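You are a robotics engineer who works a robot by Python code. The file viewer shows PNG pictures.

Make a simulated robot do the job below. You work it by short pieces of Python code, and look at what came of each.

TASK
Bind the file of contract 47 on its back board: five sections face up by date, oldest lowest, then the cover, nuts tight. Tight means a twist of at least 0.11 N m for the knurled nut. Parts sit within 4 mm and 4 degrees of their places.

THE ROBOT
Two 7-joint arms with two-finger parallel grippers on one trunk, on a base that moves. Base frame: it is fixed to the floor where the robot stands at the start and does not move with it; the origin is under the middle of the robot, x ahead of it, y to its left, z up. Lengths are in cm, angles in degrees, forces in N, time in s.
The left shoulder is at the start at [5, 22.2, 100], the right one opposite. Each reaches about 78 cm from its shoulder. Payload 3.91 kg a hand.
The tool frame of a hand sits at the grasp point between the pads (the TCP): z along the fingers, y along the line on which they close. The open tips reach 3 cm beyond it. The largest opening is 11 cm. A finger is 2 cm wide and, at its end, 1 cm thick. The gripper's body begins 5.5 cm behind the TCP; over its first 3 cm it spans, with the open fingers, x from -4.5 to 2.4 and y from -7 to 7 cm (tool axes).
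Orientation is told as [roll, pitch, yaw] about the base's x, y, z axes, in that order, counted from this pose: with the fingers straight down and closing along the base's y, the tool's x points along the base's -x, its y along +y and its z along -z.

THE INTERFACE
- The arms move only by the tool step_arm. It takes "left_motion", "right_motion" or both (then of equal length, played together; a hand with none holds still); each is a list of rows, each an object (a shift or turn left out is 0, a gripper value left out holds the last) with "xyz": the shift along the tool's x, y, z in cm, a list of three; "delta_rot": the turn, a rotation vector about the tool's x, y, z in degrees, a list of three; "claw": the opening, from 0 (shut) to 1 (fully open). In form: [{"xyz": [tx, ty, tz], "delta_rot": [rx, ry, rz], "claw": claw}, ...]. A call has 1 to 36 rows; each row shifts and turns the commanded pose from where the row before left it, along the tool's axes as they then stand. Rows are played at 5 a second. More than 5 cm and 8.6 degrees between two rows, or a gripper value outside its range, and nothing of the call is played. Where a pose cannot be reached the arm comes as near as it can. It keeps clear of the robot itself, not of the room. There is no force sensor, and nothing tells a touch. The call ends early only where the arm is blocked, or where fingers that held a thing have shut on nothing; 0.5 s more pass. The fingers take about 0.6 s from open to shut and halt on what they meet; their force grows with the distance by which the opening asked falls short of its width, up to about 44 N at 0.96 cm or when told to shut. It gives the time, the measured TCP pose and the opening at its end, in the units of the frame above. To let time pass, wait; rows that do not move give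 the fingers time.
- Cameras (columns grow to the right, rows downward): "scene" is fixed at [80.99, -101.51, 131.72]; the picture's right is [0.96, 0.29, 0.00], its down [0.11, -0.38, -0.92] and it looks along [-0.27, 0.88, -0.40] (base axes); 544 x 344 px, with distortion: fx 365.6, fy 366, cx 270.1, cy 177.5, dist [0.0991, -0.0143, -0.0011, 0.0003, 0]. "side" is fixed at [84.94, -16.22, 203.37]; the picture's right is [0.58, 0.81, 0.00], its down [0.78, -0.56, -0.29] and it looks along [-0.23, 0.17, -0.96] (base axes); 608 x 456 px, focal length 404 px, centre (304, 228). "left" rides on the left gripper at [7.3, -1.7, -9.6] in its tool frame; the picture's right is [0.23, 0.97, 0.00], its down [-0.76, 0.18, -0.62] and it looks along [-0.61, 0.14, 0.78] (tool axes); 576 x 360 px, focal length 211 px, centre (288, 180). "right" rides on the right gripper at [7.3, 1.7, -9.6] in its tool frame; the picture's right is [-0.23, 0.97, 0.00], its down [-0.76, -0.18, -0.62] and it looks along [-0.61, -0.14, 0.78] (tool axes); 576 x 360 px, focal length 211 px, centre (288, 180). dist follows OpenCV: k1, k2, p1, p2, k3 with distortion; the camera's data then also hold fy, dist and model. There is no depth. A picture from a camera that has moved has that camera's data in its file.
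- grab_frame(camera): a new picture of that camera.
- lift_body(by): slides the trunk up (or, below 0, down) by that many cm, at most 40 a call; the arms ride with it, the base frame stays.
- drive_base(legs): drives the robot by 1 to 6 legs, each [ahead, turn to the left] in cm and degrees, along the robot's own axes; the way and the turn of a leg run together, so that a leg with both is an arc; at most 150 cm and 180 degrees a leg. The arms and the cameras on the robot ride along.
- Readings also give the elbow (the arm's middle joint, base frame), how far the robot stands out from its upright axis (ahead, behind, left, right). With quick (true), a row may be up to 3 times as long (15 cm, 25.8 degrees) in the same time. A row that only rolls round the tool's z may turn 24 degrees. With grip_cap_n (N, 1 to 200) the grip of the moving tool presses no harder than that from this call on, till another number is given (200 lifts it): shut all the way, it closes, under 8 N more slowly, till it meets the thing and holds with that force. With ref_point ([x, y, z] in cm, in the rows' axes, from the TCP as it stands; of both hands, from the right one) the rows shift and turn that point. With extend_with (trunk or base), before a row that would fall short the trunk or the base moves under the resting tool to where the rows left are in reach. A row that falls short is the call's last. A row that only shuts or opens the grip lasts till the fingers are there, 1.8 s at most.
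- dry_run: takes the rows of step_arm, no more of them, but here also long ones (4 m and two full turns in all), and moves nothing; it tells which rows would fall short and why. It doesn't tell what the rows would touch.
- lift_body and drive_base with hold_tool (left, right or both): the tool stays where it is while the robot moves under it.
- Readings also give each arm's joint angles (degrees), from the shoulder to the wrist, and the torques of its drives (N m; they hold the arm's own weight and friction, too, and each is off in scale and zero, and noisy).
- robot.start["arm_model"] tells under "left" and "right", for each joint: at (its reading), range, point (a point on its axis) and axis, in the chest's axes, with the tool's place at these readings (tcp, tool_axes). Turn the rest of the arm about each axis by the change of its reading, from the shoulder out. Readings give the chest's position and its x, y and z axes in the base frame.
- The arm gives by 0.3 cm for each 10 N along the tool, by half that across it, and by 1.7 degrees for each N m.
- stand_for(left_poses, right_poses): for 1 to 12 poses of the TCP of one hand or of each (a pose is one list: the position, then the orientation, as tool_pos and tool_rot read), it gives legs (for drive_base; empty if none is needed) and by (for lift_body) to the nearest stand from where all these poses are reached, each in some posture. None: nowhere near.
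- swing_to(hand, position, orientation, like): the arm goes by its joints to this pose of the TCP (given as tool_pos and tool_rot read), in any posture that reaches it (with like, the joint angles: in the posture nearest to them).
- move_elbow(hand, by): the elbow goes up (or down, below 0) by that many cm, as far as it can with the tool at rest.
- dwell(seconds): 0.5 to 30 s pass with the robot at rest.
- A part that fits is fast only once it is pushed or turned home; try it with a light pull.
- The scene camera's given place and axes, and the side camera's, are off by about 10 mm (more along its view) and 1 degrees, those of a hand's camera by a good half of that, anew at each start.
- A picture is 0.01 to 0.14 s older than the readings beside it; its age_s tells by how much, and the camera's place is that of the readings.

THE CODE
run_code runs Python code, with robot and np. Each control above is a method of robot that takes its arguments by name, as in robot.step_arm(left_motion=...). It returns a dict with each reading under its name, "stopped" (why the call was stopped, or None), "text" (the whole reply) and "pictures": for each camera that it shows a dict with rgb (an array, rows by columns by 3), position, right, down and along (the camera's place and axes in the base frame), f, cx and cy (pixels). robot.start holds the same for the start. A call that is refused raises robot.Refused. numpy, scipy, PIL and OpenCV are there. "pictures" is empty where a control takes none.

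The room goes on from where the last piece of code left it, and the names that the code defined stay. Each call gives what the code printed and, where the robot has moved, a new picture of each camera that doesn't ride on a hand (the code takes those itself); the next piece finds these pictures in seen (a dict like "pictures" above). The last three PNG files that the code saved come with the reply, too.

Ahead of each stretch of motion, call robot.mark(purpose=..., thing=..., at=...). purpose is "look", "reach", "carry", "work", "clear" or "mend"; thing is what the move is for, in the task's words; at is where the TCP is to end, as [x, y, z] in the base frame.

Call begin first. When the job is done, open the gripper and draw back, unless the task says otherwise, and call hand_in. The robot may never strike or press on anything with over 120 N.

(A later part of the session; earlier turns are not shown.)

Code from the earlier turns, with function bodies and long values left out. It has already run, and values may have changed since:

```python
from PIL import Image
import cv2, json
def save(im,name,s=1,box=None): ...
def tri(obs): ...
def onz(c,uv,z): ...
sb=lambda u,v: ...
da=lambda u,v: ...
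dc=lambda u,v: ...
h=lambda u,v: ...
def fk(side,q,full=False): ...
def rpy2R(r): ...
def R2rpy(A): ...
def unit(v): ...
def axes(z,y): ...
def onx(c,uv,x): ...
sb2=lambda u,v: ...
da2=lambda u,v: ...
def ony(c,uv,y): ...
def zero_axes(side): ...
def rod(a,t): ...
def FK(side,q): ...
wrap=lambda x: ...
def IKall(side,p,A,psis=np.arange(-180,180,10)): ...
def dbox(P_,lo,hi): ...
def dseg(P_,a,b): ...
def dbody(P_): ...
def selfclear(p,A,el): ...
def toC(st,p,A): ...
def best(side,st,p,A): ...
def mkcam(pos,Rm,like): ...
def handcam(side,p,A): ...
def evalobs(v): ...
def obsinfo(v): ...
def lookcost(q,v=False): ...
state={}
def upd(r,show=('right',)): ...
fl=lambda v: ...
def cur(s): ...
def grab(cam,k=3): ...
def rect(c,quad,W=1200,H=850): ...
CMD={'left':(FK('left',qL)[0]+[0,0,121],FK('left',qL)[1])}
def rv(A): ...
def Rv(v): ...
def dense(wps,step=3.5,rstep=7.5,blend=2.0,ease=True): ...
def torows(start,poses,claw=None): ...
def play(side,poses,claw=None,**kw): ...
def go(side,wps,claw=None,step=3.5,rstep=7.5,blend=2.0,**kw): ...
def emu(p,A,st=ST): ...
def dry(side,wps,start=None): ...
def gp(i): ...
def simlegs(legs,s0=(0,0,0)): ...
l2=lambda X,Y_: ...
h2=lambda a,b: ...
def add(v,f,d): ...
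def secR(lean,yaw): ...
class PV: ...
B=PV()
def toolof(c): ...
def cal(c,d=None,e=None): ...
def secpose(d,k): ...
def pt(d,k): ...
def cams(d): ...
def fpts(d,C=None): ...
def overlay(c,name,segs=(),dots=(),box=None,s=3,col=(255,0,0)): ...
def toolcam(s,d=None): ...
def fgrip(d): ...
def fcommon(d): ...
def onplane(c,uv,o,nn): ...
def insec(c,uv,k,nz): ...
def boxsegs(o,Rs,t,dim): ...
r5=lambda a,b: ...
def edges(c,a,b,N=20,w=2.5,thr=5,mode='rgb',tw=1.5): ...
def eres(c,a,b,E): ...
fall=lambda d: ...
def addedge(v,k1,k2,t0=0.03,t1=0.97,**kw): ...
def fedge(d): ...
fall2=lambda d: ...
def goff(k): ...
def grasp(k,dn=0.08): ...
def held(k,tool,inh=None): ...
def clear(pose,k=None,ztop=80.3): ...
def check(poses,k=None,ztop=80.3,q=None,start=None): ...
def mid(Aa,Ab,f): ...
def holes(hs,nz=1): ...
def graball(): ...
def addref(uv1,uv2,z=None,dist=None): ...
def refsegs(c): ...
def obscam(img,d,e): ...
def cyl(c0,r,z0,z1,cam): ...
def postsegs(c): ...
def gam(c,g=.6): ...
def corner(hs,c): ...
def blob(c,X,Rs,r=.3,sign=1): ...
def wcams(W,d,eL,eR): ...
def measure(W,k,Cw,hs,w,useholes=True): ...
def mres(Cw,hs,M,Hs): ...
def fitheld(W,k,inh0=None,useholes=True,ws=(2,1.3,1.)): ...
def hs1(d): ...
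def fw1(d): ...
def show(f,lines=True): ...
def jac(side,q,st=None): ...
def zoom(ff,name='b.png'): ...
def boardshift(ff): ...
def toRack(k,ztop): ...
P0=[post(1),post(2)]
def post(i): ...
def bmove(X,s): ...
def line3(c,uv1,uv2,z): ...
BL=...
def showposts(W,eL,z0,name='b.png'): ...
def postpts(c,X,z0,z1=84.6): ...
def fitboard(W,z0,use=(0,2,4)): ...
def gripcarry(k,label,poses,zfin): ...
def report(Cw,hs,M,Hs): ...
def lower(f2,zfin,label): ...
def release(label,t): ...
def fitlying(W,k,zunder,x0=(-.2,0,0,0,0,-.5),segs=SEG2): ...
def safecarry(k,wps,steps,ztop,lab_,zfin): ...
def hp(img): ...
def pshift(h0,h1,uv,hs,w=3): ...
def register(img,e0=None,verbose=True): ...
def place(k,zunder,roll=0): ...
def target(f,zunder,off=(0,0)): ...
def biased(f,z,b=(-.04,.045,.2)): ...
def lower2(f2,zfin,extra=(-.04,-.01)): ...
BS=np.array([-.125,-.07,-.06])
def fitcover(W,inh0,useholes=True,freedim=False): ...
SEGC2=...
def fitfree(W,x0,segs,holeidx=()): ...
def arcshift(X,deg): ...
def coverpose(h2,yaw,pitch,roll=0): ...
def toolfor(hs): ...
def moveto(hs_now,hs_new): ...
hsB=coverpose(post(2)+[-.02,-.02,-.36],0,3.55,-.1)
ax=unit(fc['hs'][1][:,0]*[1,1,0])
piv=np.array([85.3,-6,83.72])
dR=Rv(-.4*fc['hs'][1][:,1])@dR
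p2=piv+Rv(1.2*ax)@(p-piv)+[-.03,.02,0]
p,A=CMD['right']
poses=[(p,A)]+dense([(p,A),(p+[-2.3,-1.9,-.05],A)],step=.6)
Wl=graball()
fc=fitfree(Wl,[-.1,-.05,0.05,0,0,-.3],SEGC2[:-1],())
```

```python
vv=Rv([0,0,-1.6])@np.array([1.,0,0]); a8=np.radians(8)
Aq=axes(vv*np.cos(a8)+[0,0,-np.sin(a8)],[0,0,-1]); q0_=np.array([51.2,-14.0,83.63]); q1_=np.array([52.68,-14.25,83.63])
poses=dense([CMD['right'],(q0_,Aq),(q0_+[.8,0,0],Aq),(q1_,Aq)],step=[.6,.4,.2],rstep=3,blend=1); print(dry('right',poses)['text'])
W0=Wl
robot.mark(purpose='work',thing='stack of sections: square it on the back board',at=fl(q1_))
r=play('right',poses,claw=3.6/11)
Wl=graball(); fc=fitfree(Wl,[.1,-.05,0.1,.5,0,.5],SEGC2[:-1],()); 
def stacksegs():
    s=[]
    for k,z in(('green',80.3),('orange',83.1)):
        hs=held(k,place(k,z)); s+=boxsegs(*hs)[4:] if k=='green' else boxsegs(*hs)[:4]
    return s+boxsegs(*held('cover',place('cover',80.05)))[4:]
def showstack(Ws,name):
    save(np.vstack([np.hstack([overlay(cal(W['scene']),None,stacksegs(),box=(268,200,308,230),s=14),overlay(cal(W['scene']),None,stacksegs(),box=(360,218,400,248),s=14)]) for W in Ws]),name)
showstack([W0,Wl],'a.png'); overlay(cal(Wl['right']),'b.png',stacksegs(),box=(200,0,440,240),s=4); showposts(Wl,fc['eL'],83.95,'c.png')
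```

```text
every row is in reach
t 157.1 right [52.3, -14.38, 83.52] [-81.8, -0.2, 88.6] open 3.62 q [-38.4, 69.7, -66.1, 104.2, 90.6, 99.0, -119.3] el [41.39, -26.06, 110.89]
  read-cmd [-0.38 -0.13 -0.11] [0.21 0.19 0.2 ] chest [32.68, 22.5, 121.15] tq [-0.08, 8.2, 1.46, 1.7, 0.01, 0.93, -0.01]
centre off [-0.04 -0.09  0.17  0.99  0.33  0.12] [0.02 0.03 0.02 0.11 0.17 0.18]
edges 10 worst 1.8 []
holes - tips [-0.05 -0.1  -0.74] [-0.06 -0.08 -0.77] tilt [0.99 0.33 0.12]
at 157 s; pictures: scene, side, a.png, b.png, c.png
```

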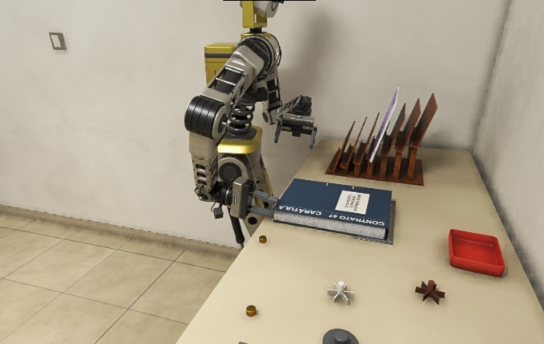

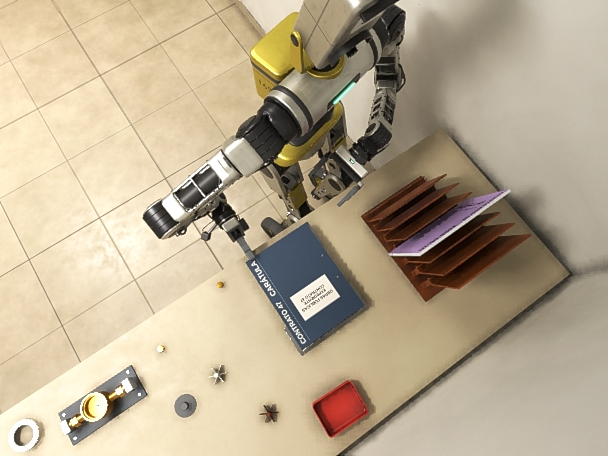

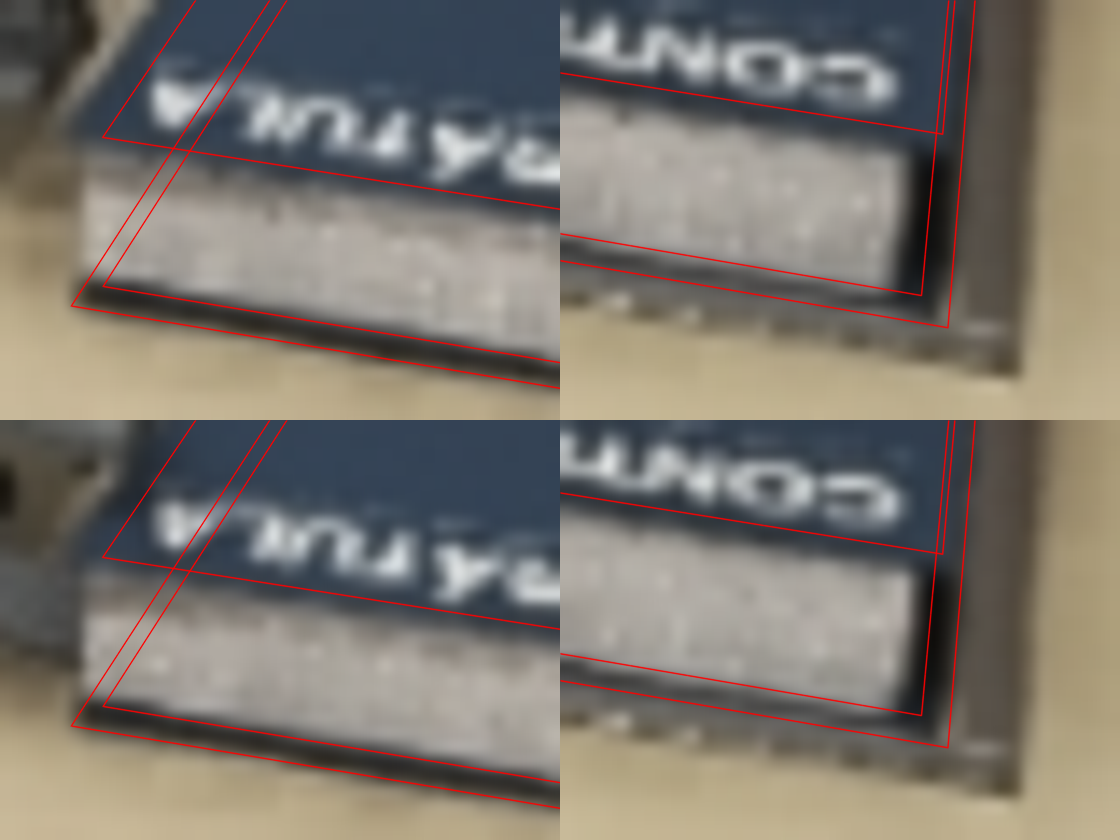

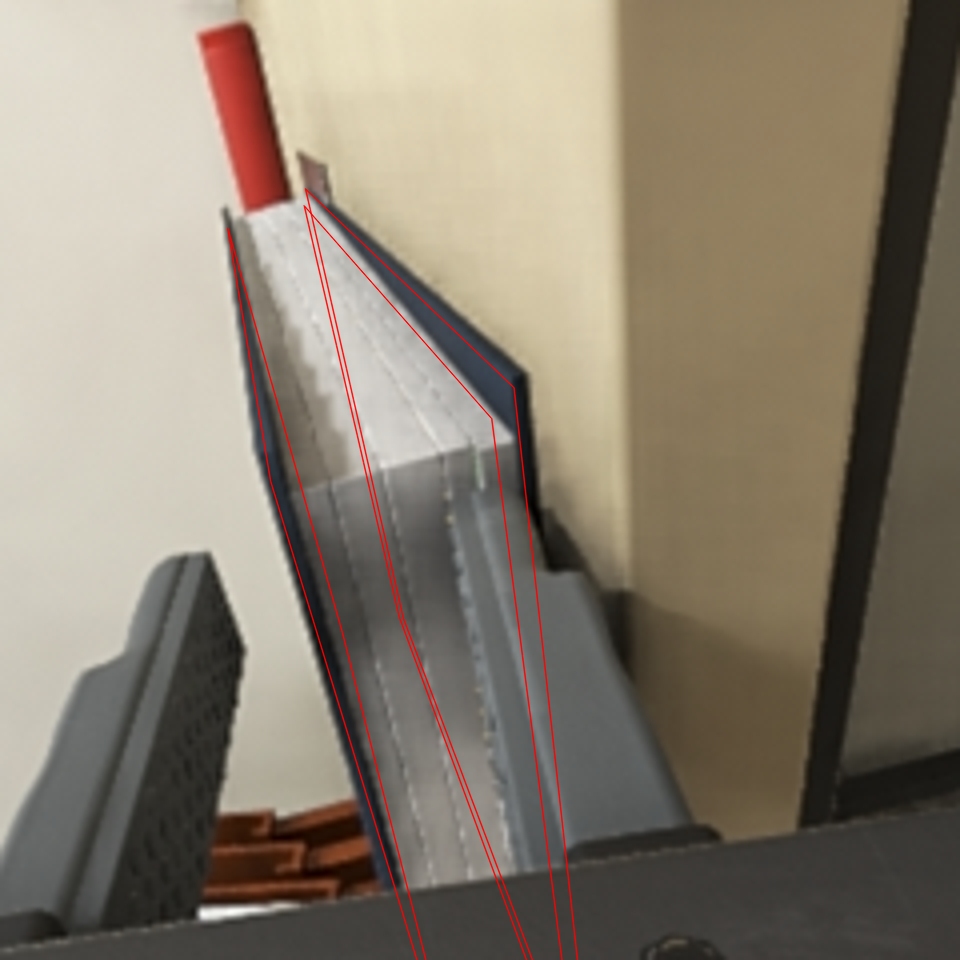

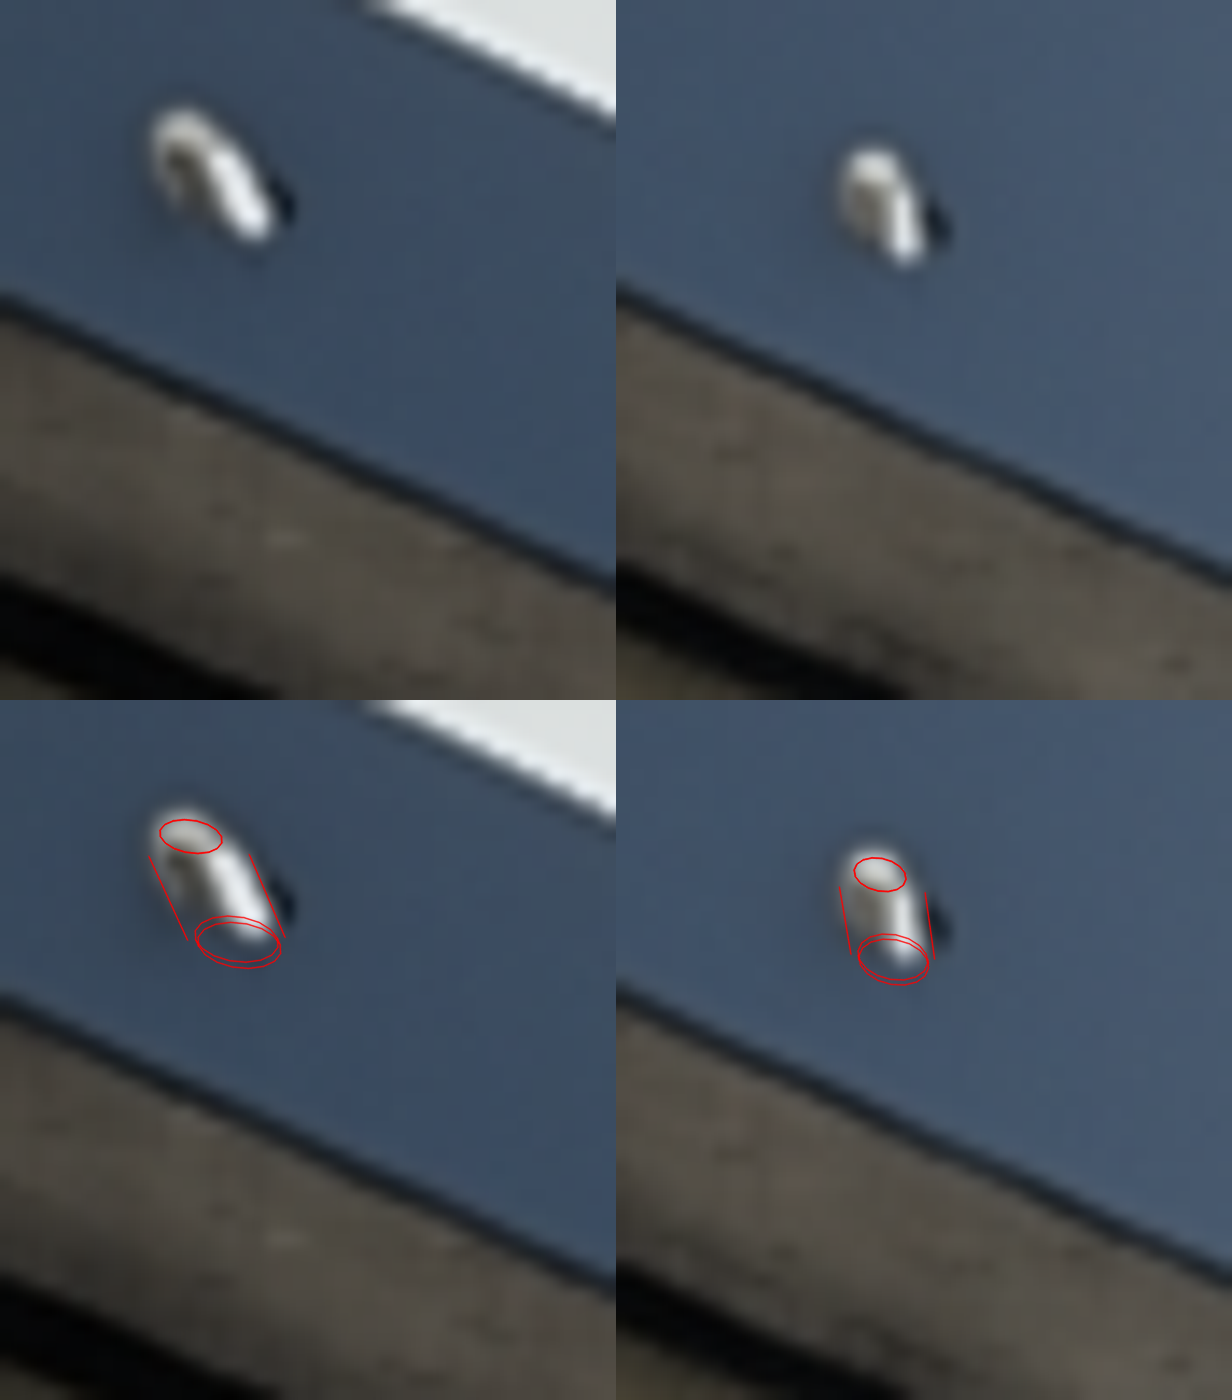

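```python
p,A=CMD['right']; r=go('right',[(p+[.4,.03,0],A)],step=.15,blend=1)
W0=Wl; Wl=graball(); fc=fitfree(Wl,[.1,-.05,0.1,.5,0,.5],SEGC2[:-1],())
showstack([W0,Wl],'a.png'); overlay(cal(Wl['right']),'b.png',stacksegs(),box=(200,0,440,240),s=4); showposts(Wl,fc['eL'],83.95,'c.png')
```

```text
t 158.0 right [52.7, -14.42, 83.62] [-81.7, -0.1, 88.5] open 3.62 q [-38.3, 69.9, -65.9, 104.3, 91.0, 98.7, -119.4] el [41.64, -26.34, 111.35]
  read-cmd [-0.38 -0.2  -0.01] [0.11 0.3  0.1 ] chest [32.65, 22.49, 121.15] tq [-0.18, 7.7, 1.8, 1.88, -0.36, 0.69, -0.03]
centre off [ 0.1  -0.08  0.16  1.    0.38  0.61] [0.02 0.03 0.02 0.11 0.17 0.18]
edges 10 worst 1.9 []
holes - tips [ 0.01 -0.12 -0.74] [ 0.   -0.04 -0.78] tilt [1.   0.38 0.61]
at 158 s; pictures: scene, side, a.png, b.png, c.png
```

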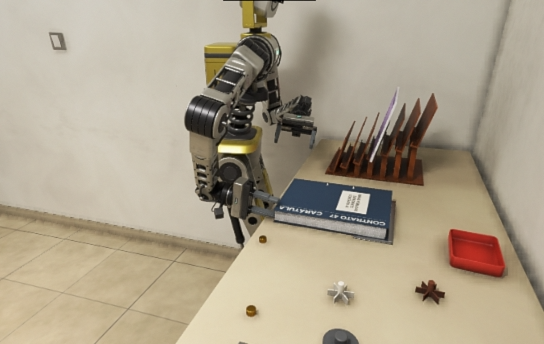

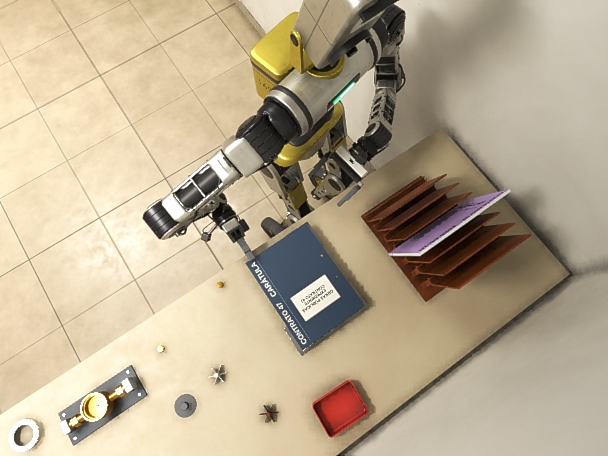

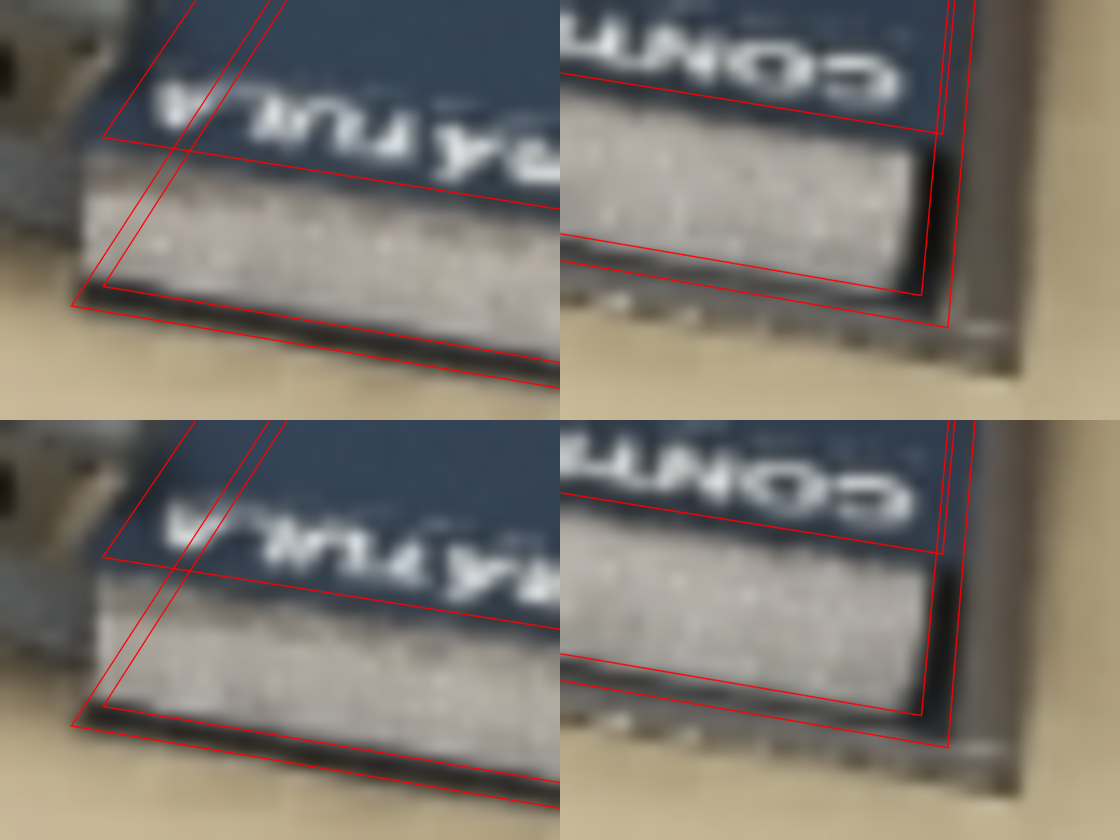

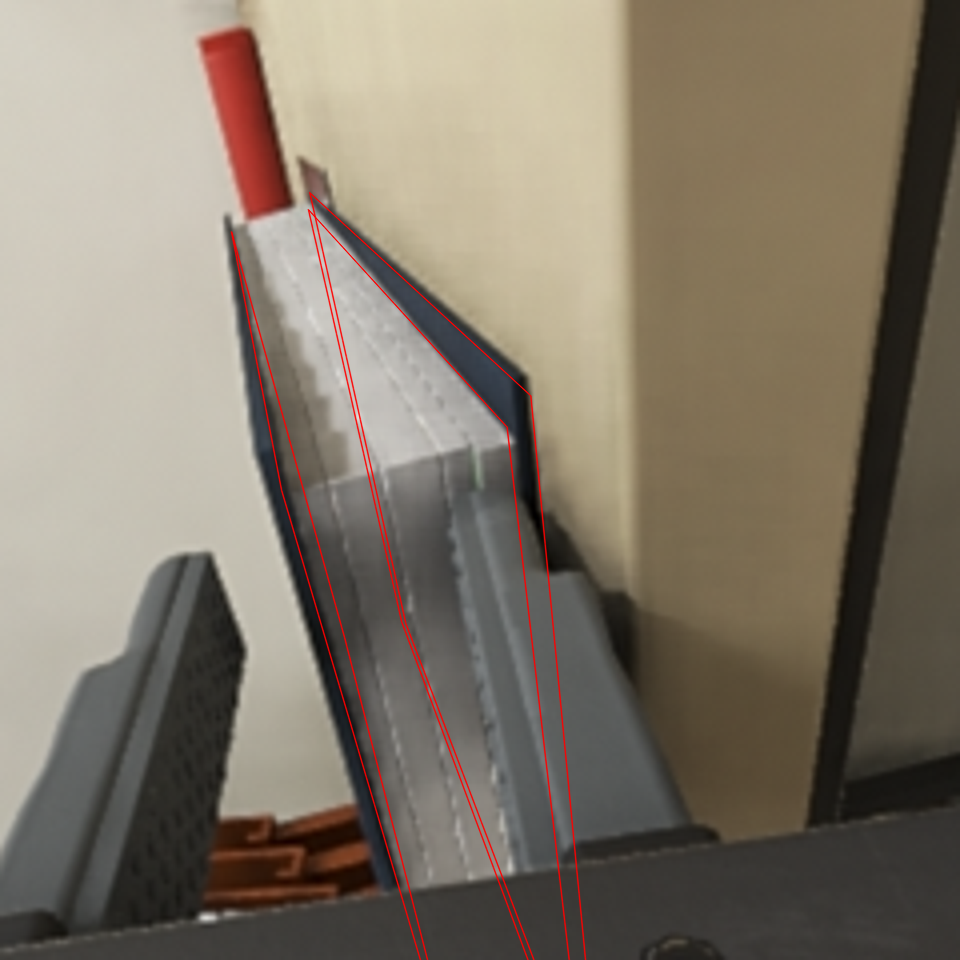

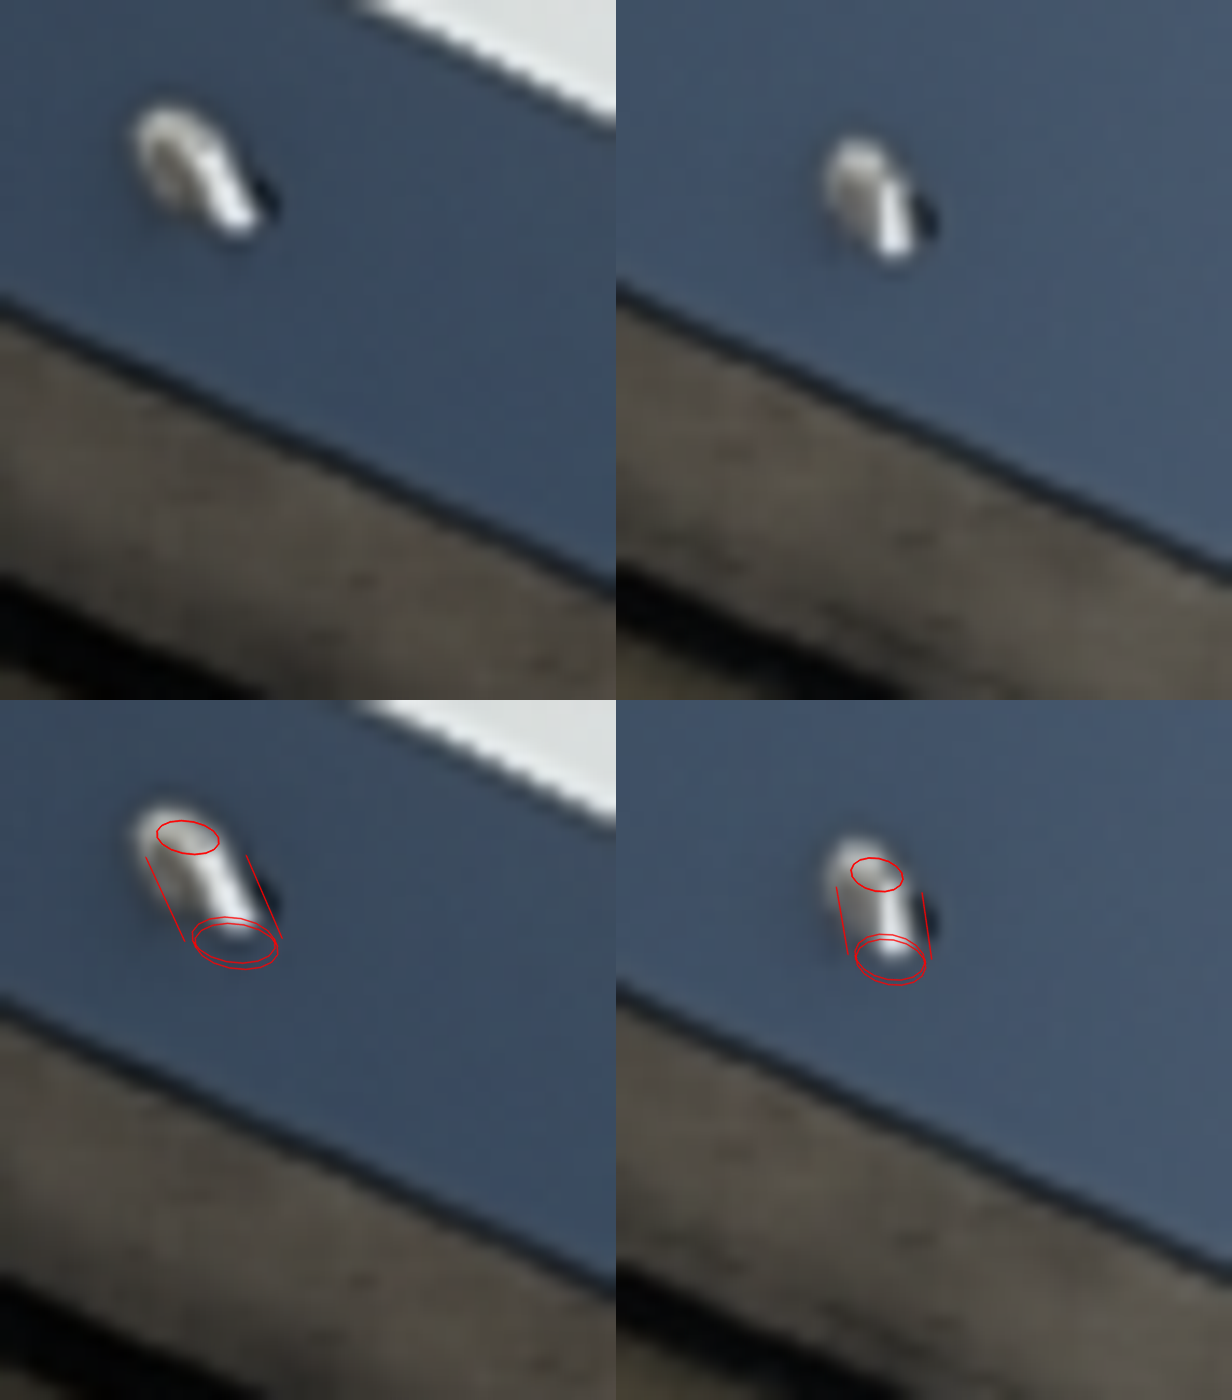

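```python
p,A=CMD['right']; r=go('right',[(p+[.5,.03,0],A)],step=.15,blend=1)
W0=Wl; Wl=graball()
def tipblob(c,X):
    g=c['rgb'].astype(np.float32); a=np.clip(((g[...,0]-g[...,2])/(g.mean(2)+10)+.33)/.2,0,1); return a
def fitboard2(W):
    eL=register(W['left'],verbose=False); Cw=wcams(W,B.v,eL,None); F=PV(); F.add('s',BS.copy(),[.3,.3,.7])
    for w in(2,1.5,1.):
        Es=[(v,a,b,sg,edges(Cw[v],bmove(a,F.v['s']),bmove(b,F.v['s']),N=16,w=w,tw=1.)) for v,(a,b),sg in [BL[0],BL[4]]]; Es=[x for x in Es if len(x[4])>4]
        for X in P0:
            pp=postpts(Cw['left'],bmove(X,F.v['s']),84.55,84.85); Es.append(('left',np.r_[X[:2],80],np.r_[X[:2],85],.2*np.sqrt(len(pp)/9),[((z-80)/5,uv) for z,uv,_ in pp]))
        fun=lambda d:[eres(Cw[v],bmove(a,d['s']),bmove(b,d['s']),E)/(sg*3) for v,a,b,sg,E in Es]
        F.solve(lambda d:np.concatenate(fun(d)))
    print('board',F.v['s'],F.sd['s'],[(round(float(x.mean()*3*e[3]),2),round(float(x.std()*3*e[3]),2)) for x,e in zip(fun(F.v),Es)]); return F.v['s'],eL
fitboard2(W0); BS,eL=fitboard2(Wl); BS,eL=fitboard2(Wl); fc=fitfree(Wl,[.1,-.05,0.1,.5,0,.5],SEGC2[:-1],())
showstack([W0,Wl],'a.png'); overlay(cal(Wl['right']),'b.png',stacksegs(),box=(200,0,440,240),s=4); showposts(Wl,fc['eL'],83.95,'c.png')
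```

```text
t 159.2 right [53.06, -14.44, 83.63] [-81.6, 0.2, 88.5] open 3.61 q [-38.1, 70.5, -65.7, 104.8, 91.6, 98.2, -119.5] el [41.62, -26.58, 111.51]
  read-cmd [-0.52 -0.25 -0.  ] [-0.19  0.41  0.1 ] chest [32.64, 22.46, 121.14] tq [2.97, 6.78, 3.65, 2.49, -0.98, 0.33, 0.1]
board [ 0.04 -0.1   0.19] [0.02 0.02 0.2 ] [(0.02, 0.07), (0.13, 0.1), (0.01, 0.1), (-0.02, 0.11)]
board [ 0.03 -0.09  0.35] [0.02 0.02 0.2 ] [(0.0, 0.08), (0.11, 0.1), (0.08, 0.01), (-0.1, 0.12)]
board [ 0.03 -0.09  0.38] [0.02 0.02 0.2 ] [(0.01, 0.09), (0.1, 0.1), (0.07, 0.01), (-0.09, 0.12)]
centre off [-0.02 -0.07  0.2   1.05  0.04  0.59] [0.02 0.03 0.02 0.1  0.17 0.18]
edges 10 worst 1.8 []
holes - tips [-0.12 -0.11 -0.71] [-0.12 -0.02 -0.7 ] tilt [1.05 0.04 0.59]
at 159 s; pictures: scene, side, a.png, b.png, c.png
```

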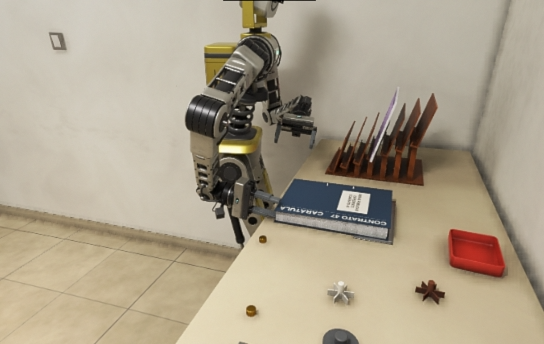

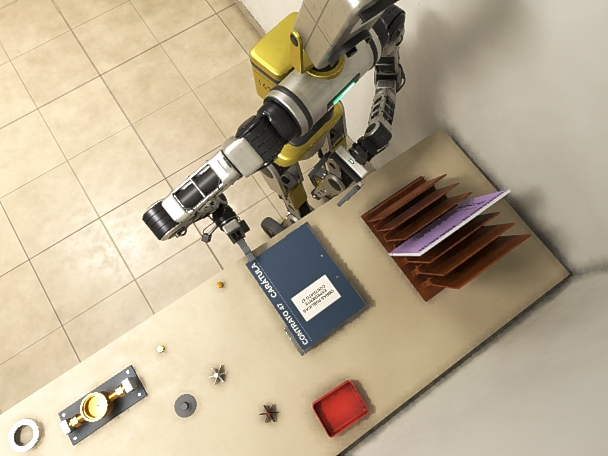

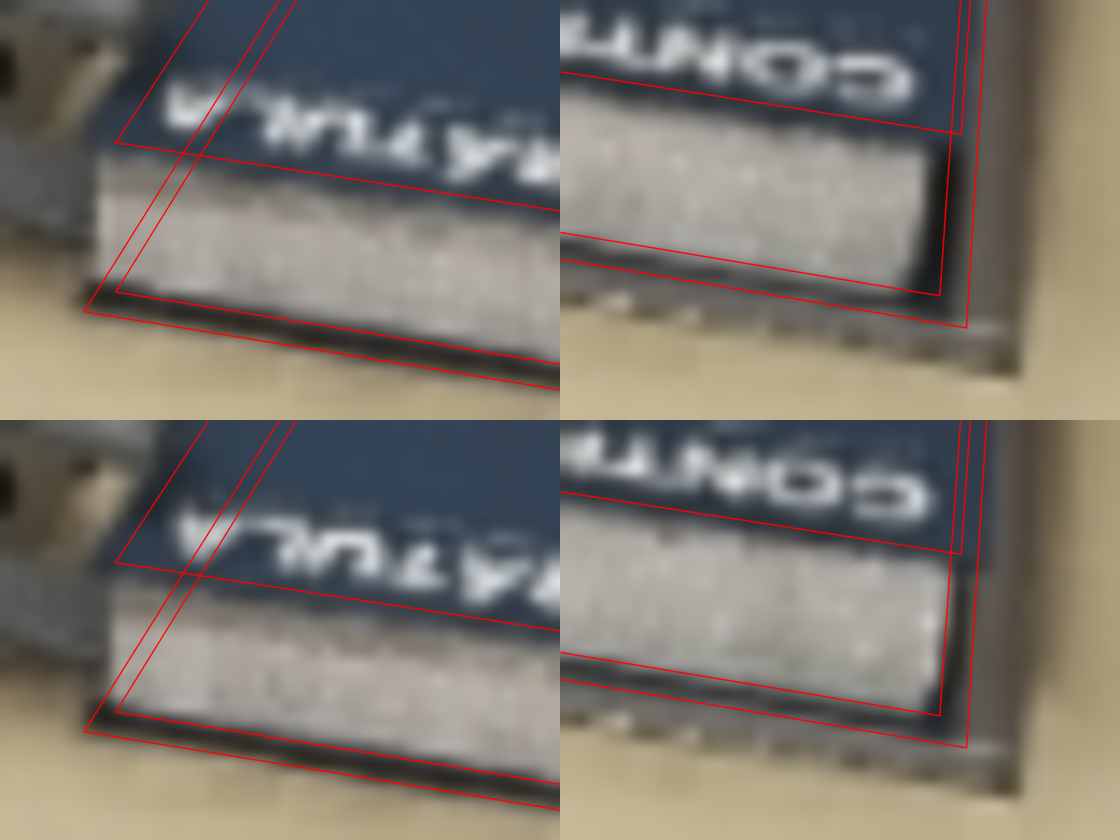

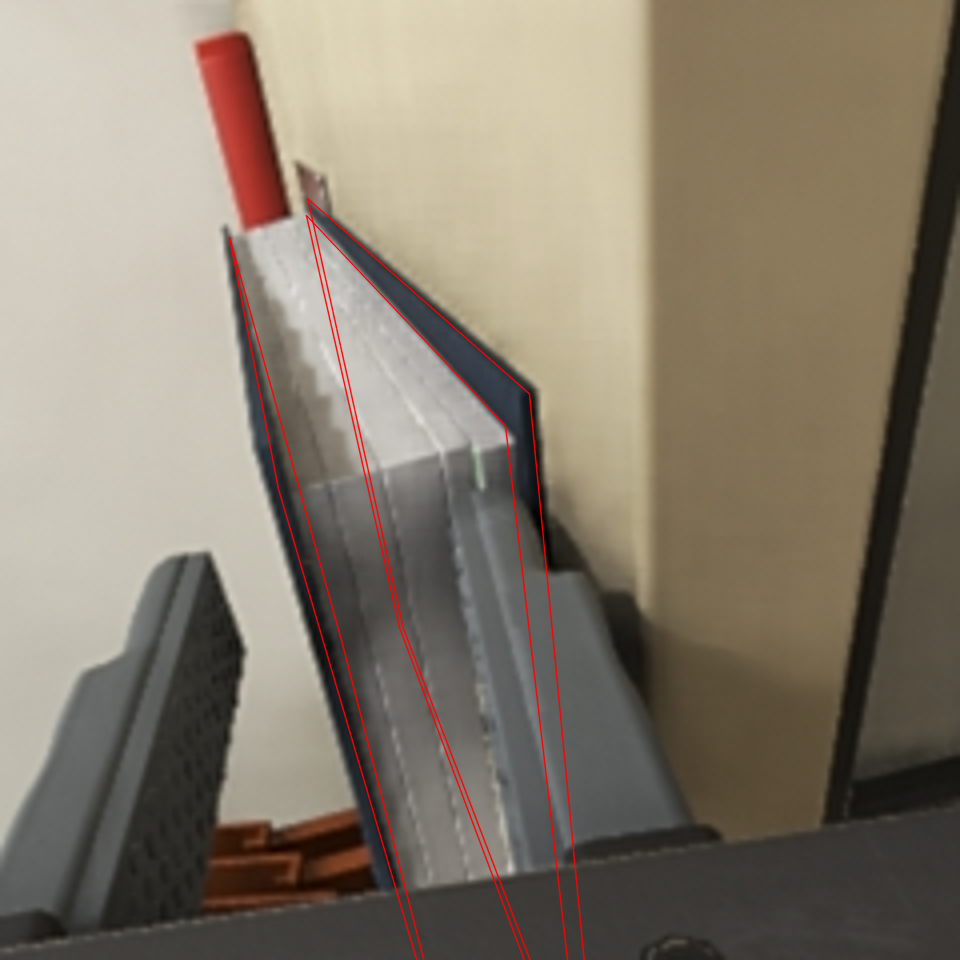

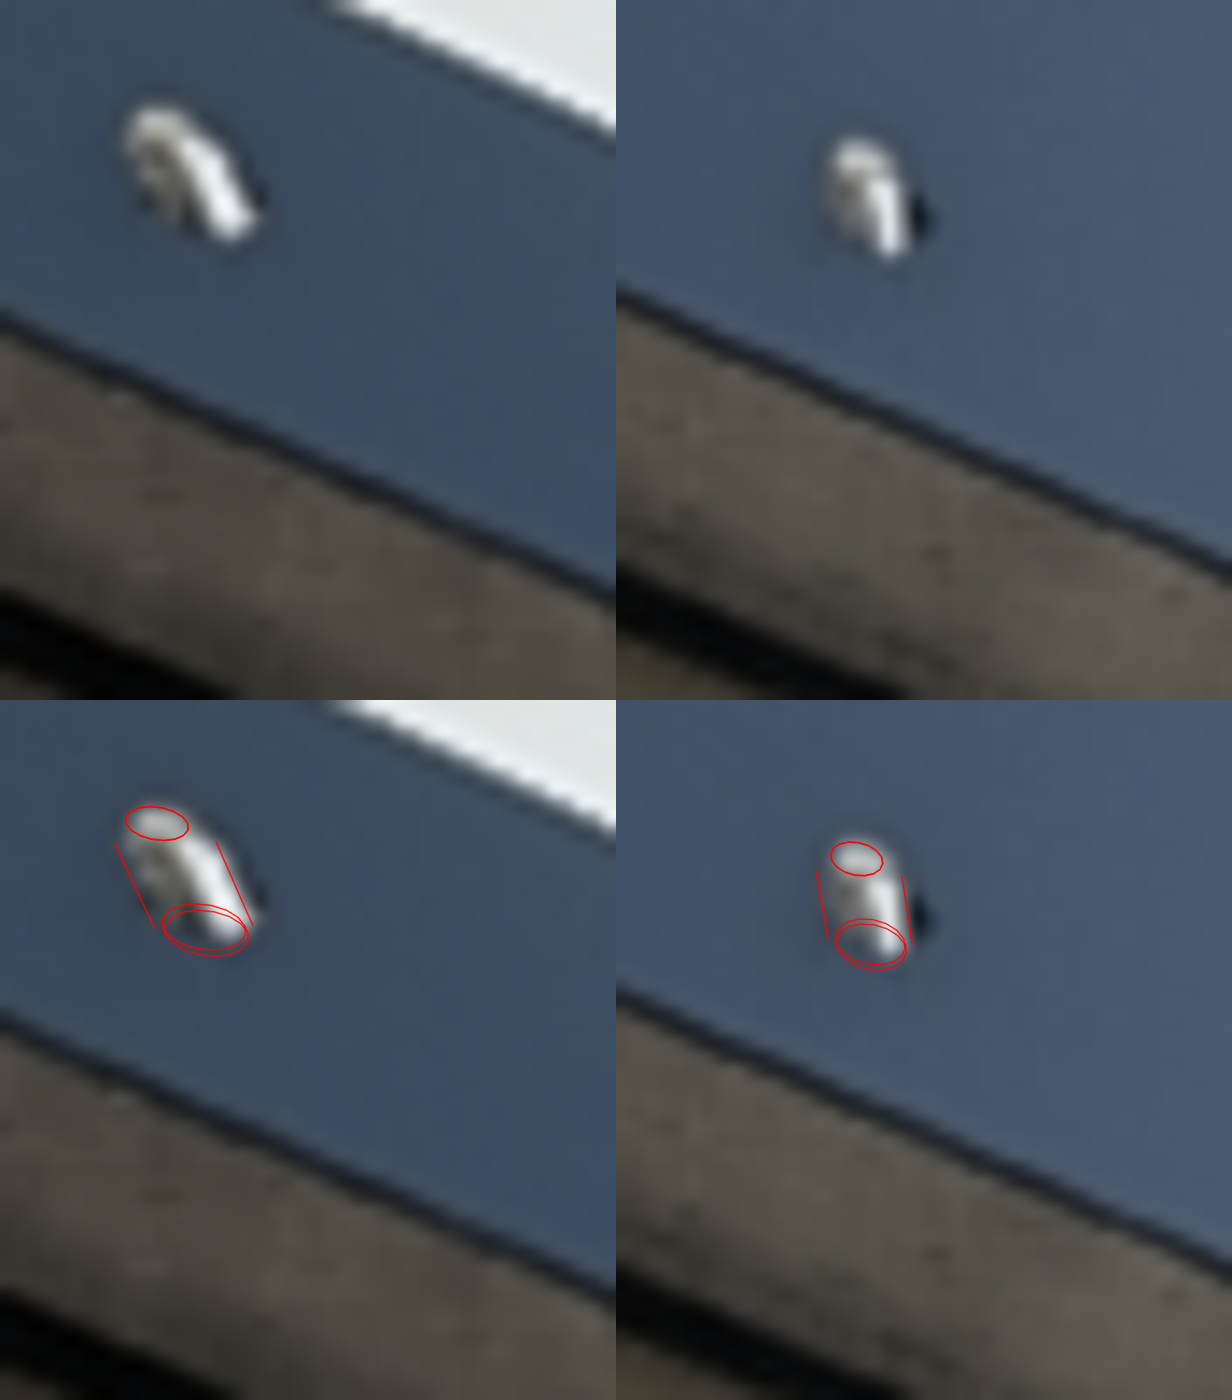

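```python
import inspect
W=graball()
Image.fromarray(np.vstack([cv2.resize(W['left']['rgb'].astype(np.uint8),None,fx=2,fy=2,interpolation=cv2.INTER_CUBIC),cv2.resize(W['right']['rgb'].astype(np.uint8),None,fx=2,fy=2,interpolation=cv2.INTER_CUBIC)])).save('a.png')
Image.fromarray(cv2.resize(W['side']['rgb'].astype(np.uint8),None,fx=2,fy=2,interpolation=cv2.INTER_CUBIC)).save('c.png')
eL=register(W['left'],verbose=False)
showposts(W,eL,83.95)
print(state)
```

```text
{'stopped': None, 'time': 159.2, 'left_tool_pos': [52.58, 16.36, 94.46], 'left_tool_rot': [17.6, 64.8, 114.8], 'left_opening': 11.01, 'left_joint angles': [1.9, 20.4, -55.4, 129.4, 52.0, -57.3, 149.9], 'left_joint torques': [3.07, -2.44, -0.33, 6.16, 0.6, 0.71, 0.0], 'left_elbow': [33.19, 54.24, 92.74], 'right_tool_pos': [53.06, -14.44, 83.63], 'right_tool_rot': [-81.6, 0.2, 88.5], 'right_opening': 3.61, 'right_joint angles': [-38.1, 70.5, -65.7, 104.8, 91.6, 98.2, -119.5], 'right_joint torques': [2.97, 6.78, 3.65, 2.49, -0.98, 0.33, 0.1], 'right_elbow': [41.62, -26.58, 111.51], 'trunk travel left (down, up)': [-45.3, 2.9], 'robot x, y, heading': [32.82, 22.33, 12.4], 'stands out': [29.3, 29.3, 37.9, 56.3], 'chest position': [32.64, 22.46, 121.14], 'chest axes': [[0.9776, 0.2106, 0.001], [-0.2106, 0.9776, -0.0001], [-0.001, -0.0001, 1.0]], "left joints allow a turn about the tool's z of": [260.0, -80.0], "right joints allow a turn about the tool's z of": [290.0, -50.0]}
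at 159 s; pictures: a.png, c.png, b.png
```

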